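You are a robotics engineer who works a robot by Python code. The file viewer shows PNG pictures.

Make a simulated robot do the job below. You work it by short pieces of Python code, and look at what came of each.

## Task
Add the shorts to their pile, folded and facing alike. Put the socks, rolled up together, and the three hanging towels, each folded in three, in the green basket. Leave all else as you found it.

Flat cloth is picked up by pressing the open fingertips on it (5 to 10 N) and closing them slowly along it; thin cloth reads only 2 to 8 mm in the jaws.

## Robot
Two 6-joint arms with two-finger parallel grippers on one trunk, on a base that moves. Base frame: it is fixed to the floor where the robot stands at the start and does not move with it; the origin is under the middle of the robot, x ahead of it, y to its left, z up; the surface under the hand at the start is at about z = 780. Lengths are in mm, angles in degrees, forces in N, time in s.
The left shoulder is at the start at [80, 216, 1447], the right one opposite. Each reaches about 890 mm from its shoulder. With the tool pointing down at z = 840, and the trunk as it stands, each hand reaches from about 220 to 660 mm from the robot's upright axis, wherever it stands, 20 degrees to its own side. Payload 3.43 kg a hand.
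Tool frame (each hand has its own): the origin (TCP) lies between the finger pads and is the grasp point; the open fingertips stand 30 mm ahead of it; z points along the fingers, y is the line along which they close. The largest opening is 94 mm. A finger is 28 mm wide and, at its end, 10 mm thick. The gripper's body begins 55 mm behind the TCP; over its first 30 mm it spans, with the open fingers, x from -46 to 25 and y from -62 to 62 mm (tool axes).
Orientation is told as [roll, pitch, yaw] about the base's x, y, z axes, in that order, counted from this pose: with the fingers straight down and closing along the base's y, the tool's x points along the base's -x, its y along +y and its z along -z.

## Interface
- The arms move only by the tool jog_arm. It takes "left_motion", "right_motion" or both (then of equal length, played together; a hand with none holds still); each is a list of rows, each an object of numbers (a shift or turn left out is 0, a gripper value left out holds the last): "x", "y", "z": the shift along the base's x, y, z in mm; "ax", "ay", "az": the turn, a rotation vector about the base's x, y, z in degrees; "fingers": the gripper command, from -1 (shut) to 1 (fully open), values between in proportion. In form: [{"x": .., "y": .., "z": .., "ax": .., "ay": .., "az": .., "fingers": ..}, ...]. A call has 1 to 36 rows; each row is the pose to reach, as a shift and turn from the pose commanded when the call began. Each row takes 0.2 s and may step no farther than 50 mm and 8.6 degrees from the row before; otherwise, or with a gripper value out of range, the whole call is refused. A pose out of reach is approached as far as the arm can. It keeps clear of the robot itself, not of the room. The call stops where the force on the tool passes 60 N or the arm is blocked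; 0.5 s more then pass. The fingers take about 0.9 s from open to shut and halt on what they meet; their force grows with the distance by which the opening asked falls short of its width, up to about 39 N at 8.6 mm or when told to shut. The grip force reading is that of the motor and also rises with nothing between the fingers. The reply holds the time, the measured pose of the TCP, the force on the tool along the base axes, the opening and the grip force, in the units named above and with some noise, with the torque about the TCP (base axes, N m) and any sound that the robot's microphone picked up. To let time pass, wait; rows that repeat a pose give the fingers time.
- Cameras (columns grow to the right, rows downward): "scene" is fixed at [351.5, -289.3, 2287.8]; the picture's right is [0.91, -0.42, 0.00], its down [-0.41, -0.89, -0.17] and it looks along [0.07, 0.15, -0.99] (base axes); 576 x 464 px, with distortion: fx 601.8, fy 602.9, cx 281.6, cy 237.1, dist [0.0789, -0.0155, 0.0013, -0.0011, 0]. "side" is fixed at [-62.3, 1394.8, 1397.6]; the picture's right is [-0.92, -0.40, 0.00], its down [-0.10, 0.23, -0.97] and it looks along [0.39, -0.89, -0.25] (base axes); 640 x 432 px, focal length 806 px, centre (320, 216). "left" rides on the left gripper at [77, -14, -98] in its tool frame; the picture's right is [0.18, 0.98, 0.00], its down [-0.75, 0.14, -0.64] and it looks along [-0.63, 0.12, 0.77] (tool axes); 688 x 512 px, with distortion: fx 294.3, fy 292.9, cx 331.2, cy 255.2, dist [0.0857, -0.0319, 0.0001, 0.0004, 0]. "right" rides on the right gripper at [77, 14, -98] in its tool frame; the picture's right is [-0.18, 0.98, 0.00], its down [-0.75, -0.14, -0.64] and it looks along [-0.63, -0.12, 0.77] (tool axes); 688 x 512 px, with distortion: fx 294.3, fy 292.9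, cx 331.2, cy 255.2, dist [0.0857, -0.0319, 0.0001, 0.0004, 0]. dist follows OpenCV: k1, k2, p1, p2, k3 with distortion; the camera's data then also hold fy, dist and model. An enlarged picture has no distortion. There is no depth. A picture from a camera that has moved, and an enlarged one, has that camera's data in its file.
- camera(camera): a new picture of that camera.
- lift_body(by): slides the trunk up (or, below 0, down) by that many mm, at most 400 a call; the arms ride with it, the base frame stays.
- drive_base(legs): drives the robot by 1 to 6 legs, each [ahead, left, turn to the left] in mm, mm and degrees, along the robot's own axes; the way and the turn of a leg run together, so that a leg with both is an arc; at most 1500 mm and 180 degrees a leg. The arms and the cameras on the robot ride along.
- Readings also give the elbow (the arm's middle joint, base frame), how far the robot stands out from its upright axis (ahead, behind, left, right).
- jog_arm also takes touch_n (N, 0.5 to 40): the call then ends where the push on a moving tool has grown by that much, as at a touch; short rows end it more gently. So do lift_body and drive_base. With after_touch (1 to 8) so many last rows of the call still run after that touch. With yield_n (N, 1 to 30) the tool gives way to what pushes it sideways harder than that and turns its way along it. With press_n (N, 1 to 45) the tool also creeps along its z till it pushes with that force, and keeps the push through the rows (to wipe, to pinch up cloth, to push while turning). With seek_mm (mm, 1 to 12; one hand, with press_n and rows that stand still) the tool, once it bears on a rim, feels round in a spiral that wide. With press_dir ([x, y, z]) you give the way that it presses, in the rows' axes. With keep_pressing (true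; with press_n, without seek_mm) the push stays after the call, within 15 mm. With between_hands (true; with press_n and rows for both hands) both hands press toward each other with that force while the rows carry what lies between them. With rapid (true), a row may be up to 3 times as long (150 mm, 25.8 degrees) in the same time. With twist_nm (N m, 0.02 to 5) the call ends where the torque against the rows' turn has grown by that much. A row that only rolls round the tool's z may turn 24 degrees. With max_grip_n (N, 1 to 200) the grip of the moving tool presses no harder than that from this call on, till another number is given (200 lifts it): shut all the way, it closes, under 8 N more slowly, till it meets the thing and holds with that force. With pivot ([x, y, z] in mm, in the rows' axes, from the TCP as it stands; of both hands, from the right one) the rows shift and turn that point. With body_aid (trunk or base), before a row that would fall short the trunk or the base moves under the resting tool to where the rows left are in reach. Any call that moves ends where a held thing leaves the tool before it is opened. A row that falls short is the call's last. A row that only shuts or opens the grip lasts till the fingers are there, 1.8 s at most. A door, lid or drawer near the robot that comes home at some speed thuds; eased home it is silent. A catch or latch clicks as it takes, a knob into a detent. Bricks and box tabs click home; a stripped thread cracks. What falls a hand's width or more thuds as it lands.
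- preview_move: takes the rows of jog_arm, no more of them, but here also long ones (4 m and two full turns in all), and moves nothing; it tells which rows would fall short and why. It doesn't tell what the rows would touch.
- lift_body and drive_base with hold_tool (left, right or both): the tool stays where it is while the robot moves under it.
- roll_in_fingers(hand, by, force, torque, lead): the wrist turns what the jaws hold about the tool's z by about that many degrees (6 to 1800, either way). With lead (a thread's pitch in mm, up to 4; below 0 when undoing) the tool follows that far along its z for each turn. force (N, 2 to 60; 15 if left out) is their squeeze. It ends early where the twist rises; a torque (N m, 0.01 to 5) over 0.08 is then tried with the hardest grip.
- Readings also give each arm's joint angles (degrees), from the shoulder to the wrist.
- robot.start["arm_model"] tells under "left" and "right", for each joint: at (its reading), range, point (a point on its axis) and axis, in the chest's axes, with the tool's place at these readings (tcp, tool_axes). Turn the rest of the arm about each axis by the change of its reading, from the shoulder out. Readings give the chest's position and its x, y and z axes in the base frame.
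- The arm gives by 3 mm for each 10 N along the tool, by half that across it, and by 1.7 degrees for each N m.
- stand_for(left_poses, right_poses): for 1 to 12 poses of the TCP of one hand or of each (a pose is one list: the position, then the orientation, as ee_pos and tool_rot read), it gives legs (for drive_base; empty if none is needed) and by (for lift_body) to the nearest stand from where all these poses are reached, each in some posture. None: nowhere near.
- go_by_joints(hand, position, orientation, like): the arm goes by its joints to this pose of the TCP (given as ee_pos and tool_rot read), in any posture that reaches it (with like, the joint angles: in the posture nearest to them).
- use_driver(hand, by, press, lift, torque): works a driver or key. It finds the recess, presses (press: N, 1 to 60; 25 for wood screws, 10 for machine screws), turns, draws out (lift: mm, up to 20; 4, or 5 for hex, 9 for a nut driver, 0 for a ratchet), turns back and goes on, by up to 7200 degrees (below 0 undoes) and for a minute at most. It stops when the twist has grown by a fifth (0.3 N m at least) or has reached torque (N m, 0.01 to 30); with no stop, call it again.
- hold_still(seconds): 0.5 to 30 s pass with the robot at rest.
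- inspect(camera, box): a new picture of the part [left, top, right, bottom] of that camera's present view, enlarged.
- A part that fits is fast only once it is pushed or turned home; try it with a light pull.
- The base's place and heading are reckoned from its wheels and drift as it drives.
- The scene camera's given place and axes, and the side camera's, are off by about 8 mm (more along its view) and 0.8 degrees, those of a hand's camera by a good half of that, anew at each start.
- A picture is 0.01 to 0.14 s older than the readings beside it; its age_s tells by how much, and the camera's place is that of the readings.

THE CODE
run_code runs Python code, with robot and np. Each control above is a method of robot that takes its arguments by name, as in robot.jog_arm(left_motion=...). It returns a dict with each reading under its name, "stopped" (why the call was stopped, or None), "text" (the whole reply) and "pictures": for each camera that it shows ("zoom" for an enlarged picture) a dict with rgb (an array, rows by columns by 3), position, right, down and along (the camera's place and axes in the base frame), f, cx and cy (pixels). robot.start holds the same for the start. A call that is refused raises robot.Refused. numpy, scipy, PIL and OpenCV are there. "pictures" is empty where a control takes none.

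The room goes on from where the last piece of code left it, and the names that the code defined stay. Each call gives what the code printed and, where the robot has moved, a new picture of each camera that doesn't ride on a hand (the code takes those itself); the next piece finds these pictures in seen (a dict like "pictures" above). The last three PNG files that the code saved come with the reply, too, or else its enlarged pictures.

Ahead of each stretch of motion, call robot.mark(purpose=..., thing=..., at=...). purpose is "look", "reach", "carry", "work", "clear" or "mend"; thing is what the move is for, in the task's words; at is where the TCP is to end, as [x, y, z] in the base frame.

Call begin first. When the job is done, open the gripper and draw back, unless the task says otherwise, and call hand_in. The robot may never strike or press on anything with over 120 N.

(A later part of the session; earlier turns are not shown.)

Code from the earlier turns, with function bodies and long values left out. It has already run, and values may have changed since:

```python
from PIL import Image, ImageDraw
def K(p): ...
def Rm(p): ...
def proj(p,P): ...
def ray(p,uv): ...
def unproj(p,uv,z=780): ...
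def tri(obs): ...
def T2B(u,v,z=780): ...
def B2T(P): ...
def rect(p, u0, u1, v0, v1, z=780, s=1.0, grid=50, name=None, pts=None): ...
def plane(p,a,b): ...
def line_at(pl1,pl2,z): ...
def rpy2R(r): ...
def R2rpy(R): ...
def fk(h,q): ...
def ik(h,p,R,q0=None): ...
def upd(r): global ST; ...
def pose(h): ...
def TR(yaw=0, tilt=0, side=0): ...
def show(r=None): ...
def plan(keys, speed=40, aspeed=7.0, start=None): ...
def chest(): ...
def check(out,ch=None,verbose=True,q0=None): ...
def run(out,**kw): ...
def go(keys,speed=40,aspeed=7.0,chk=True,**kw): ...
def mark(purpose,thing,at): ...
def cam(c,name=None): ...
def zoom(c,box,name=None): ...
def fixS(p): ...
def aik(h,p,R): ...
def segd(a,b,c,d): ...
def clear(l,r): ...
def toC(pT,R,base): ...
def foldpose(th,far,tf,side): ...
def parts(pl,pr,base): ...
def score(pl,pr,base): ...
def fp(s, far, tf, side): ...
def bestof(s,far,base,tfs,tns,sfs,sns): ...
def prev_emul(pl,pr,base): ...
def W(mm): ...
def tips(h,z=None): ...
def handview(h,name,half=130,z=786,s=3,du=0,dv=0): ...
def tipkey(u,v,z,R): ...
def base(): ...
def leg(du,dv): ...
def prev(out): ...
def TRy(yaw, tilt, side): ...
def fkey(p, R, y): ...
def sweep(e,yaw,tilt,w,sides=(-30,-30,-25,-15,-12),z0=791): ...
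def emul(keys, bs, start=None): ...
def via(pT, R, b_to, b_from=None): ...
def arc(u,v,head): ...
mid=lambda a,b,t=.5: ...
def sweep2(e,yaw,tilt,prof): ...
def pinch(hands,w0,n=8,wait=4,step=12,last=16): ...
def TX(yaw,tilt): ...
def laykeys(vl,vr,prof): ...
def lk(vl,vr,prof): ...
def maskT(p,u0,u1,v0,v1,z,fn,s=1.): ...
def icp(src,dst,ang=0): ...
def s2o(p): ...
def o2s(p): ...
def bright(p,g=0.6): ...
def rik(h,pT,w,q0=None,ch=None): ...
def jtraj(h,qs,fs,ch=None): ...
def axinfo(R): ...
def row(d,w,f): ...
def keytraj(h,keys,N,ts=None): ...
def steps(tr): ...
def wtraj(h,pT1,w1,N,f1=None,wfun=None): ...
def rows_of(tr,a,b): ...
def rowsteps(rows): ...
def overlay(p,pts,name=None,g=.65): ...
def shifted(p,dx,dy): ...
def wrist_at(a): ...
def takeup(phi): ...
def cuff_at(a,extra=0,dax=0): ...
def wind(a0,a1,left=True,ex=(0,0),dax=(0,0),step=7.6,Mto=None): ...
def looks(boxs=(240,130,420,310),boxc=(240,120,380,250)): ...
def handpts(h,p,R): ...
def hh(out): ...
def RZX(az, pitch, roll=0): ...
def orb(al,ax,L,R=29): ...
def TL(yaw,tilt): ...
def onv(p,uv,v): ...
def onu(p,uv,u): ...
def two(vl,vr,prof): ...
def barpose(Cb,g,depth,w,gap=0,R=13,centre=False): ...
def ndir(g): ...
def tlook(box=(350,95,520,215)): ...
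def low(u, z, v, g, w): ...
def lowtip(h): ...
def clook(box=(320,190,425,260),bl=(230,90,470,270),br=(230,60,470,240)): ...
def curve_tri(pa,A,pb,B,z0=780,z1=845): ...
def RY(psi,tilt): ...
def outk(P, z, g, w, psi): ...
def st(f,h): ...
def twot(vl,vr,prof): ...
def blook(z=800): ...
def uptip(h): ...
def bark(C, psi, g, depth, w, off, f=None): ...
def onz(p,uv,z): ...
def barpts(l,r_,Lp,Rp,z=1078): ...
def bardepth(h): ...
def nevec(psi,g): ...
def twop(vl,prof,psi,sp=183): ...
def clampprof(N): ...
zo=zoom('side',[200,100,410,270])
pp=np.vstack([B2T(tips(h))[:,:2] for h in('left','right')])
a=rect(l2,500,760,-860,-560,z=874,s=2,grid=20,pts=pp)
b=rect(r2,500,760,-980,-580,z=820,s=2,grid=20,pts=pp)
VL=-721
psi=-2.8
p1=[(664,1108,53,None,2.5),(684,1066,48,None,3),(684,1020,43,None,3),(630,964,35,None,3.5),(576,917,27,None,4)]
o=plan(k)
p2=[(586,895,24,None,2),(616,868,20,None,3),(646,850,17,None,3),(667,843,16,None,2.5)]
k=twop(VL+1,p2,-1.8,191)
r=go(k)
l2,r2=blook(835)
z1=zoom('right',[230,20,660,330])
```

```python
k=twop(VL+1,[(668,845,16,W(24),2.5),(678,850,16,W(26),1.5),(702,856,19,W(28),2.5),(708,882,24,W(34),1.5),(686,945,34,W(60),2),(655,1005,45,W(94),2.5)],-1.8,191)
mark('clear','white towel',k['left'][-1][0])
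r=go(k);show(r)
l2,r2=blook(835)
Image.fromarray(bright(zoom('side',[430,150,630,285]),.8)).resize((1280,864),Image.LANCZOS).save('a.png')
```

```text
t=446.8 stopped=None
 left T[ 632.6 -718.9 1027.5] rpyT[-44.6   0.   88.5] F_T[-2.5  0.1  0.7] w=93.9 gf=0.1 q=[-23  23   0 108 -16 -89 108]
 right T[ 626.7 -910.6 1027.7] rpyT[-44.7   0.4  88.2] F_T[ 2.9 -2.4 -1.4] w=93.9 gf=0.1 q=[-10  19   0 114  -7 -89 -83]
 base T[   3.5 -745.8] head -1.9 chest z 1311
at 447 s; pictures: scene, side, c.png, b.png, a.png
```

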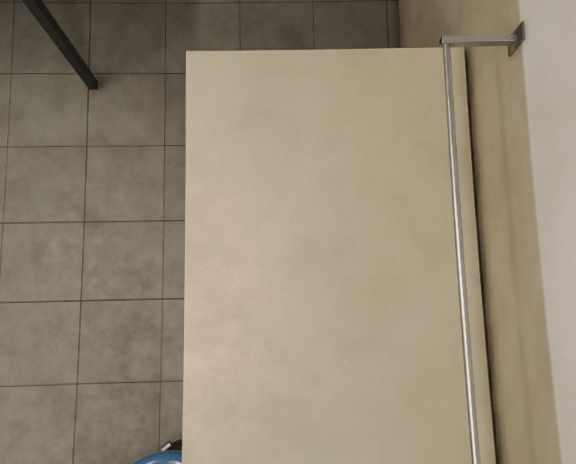

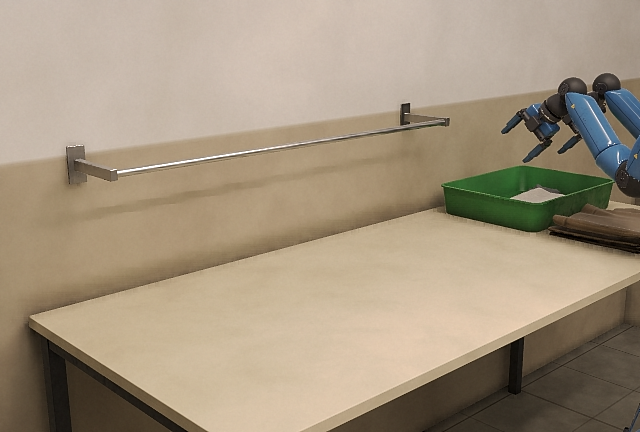

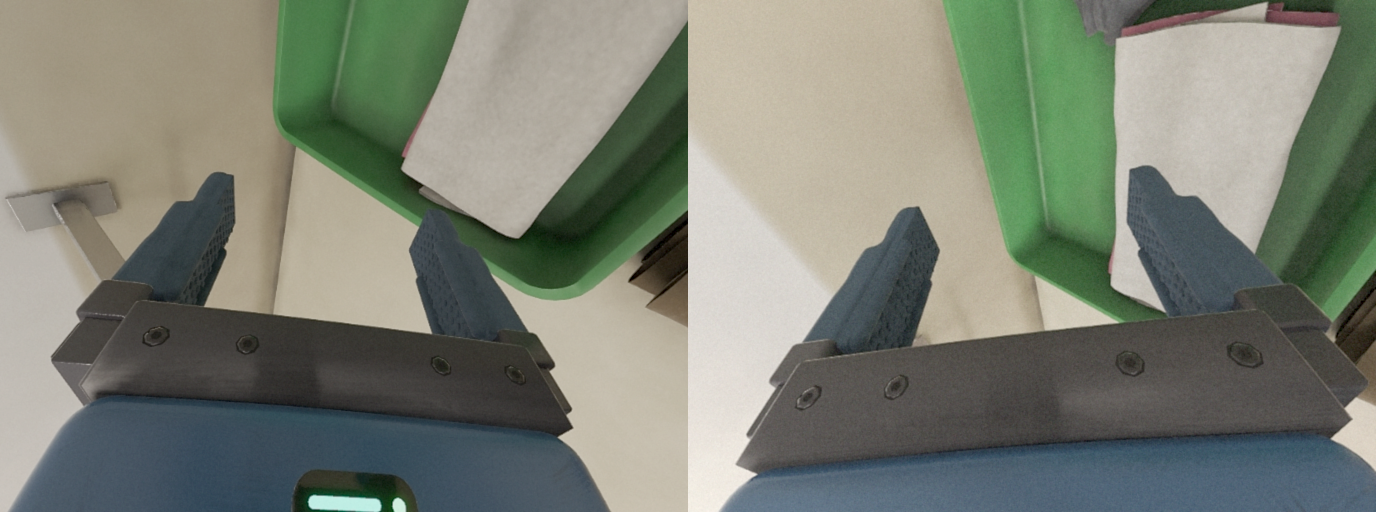

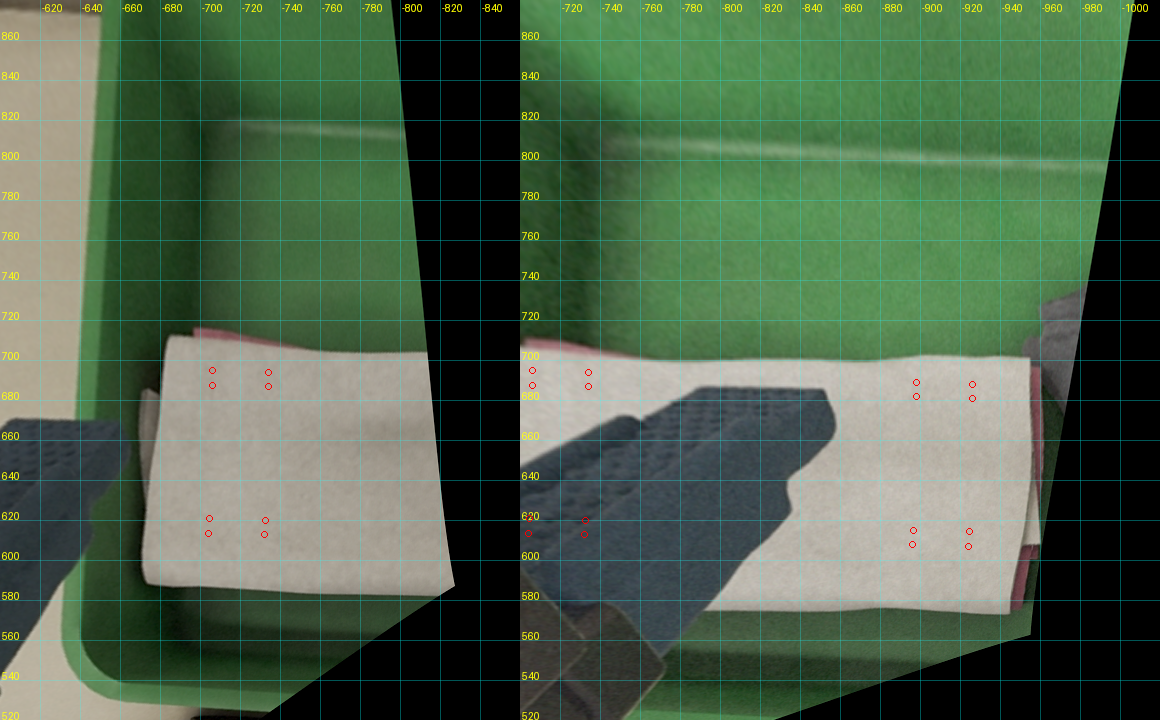

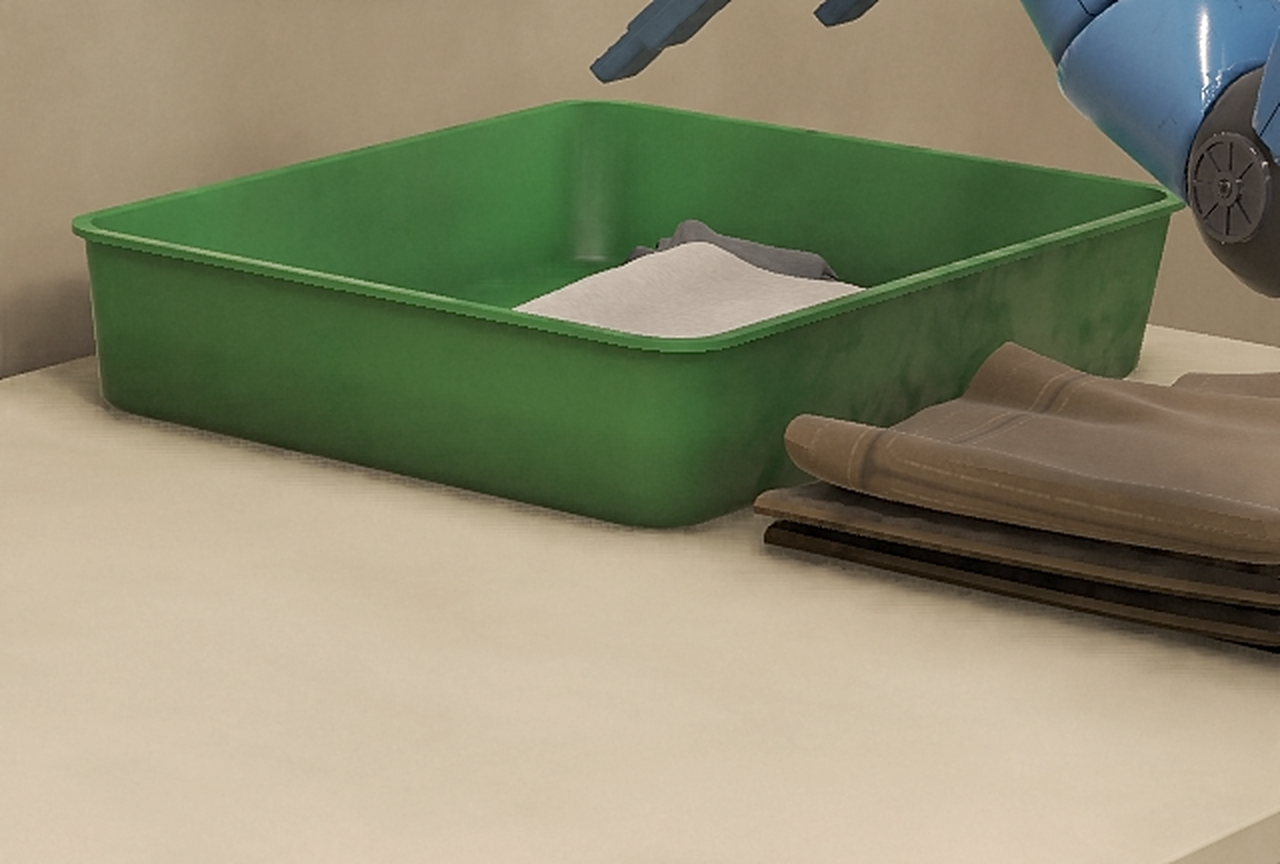

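```python
keys={'left':[((560,-640,1090),RY(-2,48),1,4)],'right':[((555,-1020,1090),RY(-2,48),1,4)]}
o=plan(keys);check(o)
mark('clear','towels',keys['left'][-1][0])
r=run(o);show(r)
l2=cam('left');r2=cam('right');Image.fromarray(np.hstack([bright(l2,.8),bright(r2,.8)])).save('c.png')
Image.fromarray(bright(zoom('side',[430,140,640,282]),.75)).resize((1280,864),Image.LANCZOS).save('a.png')
rect(r2,500,900,-1120,-620,z=830,s=2,grid=50,name='b.png')
```

```text
left rows 4 ik err max 0.0 at 4 qmin [ -23.   17.    0.  108.  -16. -102.   99.] qmax [-17.  23.   0. 132. -12. -89. 107.] elbow zmin 975
right rows 4 ik err max 0.0 at 0 qmin [ -10.   16.    0.  114.   -7. -101.  -94.] qmax [  8.  19.   0. 133.   6. -89. -83.] elbow zmin 974
arm-arm min 190 at 0
t=448.7 stopped=None
 left T[ 559.9 -639.6 1090.7] rpyT[-47.9  -0.1  87.9] F_T[-1.   0.7  0.5] w=93.9 gf=0.0 q=[ -16   17    0  132  -12 -102   98]
 right T[  555.8 -1020.6  1088.9] rpyT[-48.2  -0.1  87.8] F_T[ 2.4 -1.6 -1.5] w=93.9 gf=0.1 q=[   8   16    0  133    6 -101  -94]
 base T[   3.6 -745.8] head -1.9 chest z 1311
at 449 s; pictures: scene, side, c.png, a.png, b.png
```

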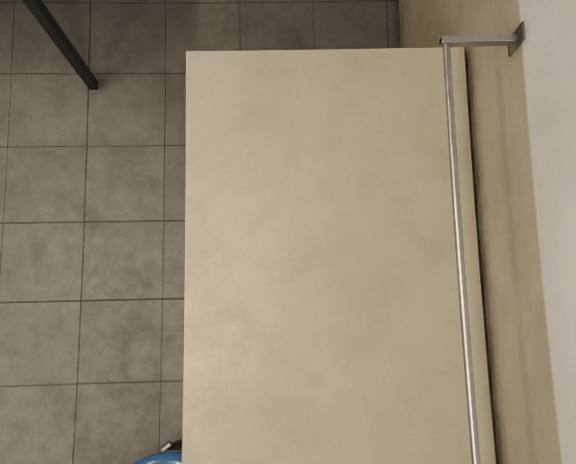

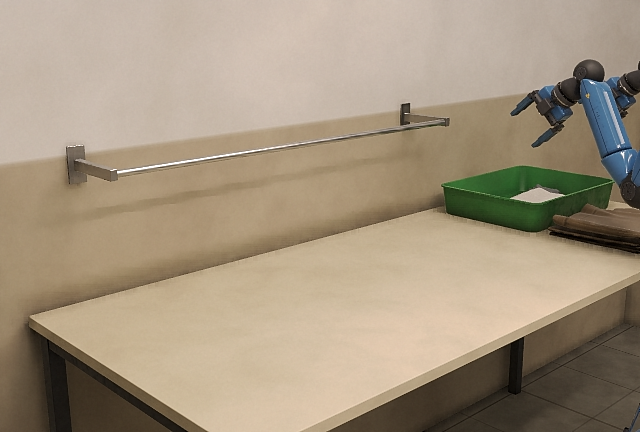

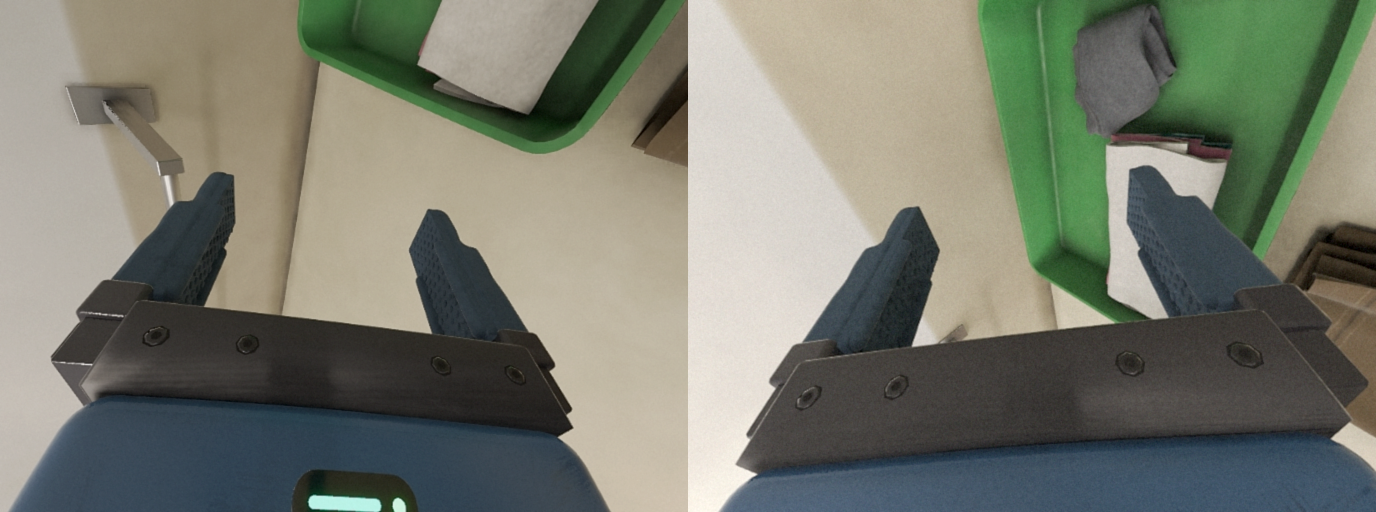

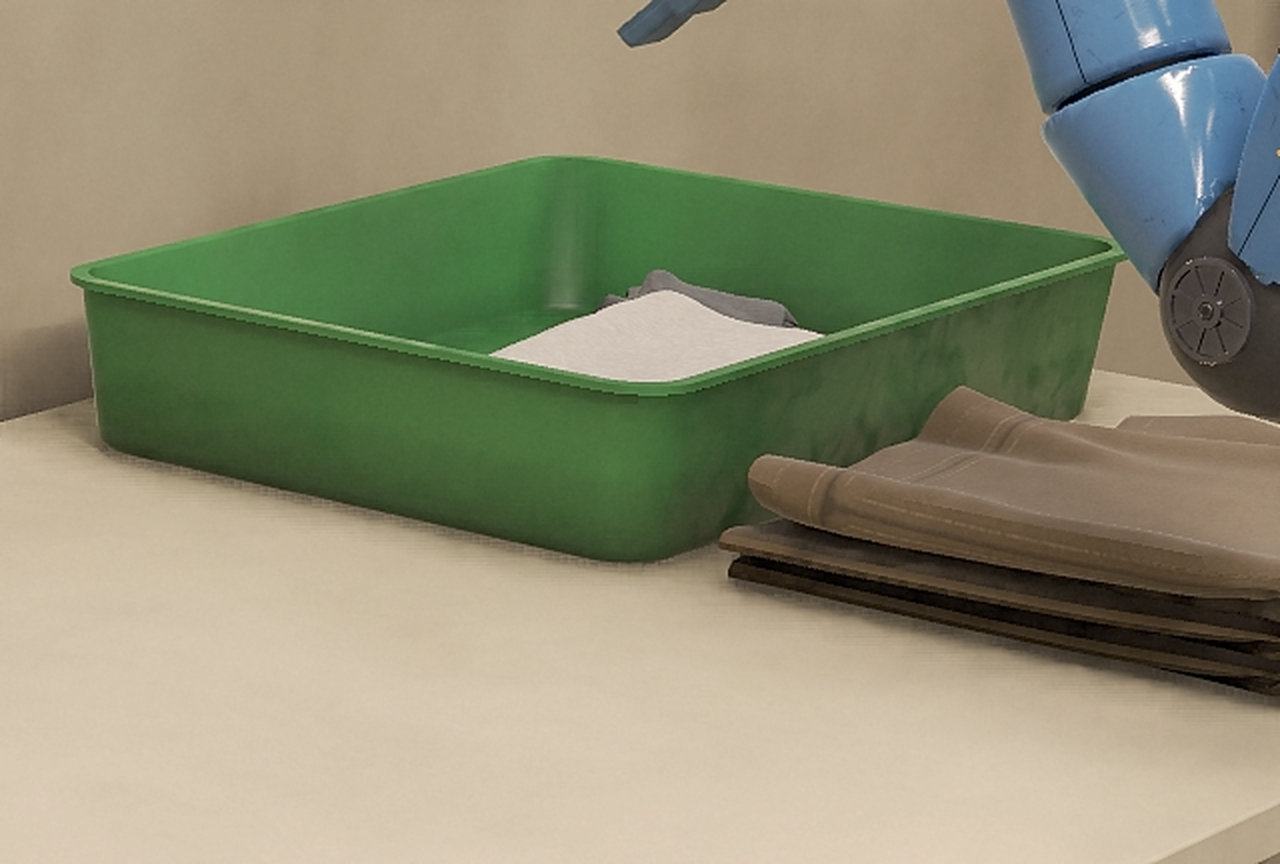

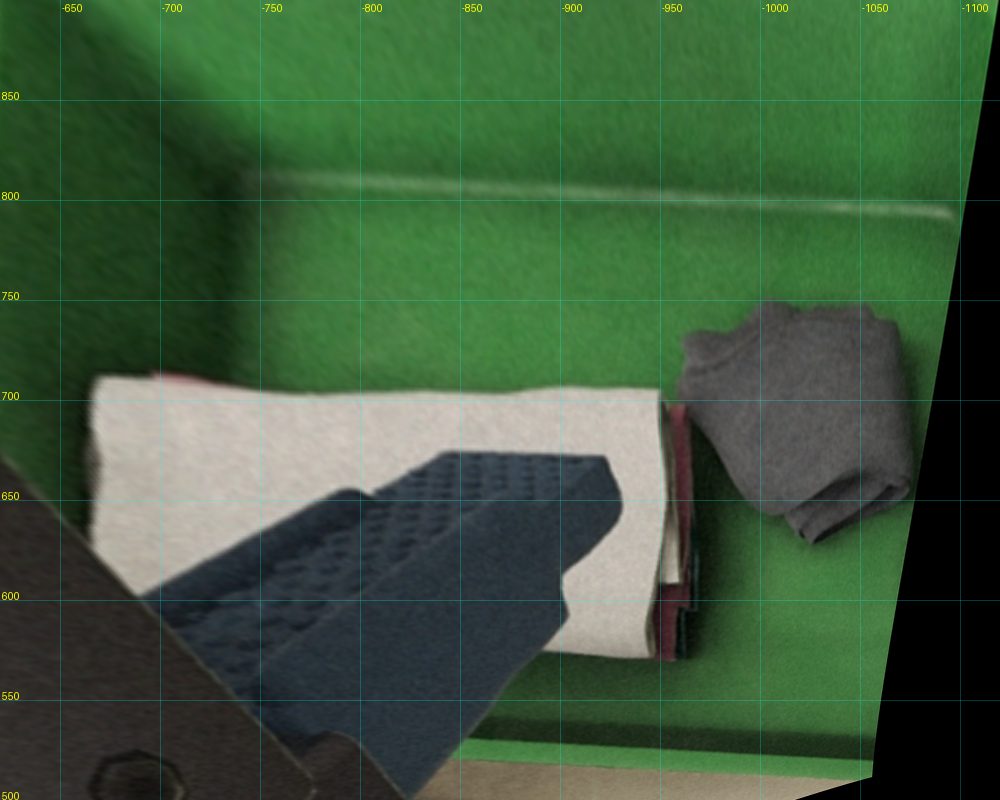

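Request:
hand_in()

```text
Handed in.
```

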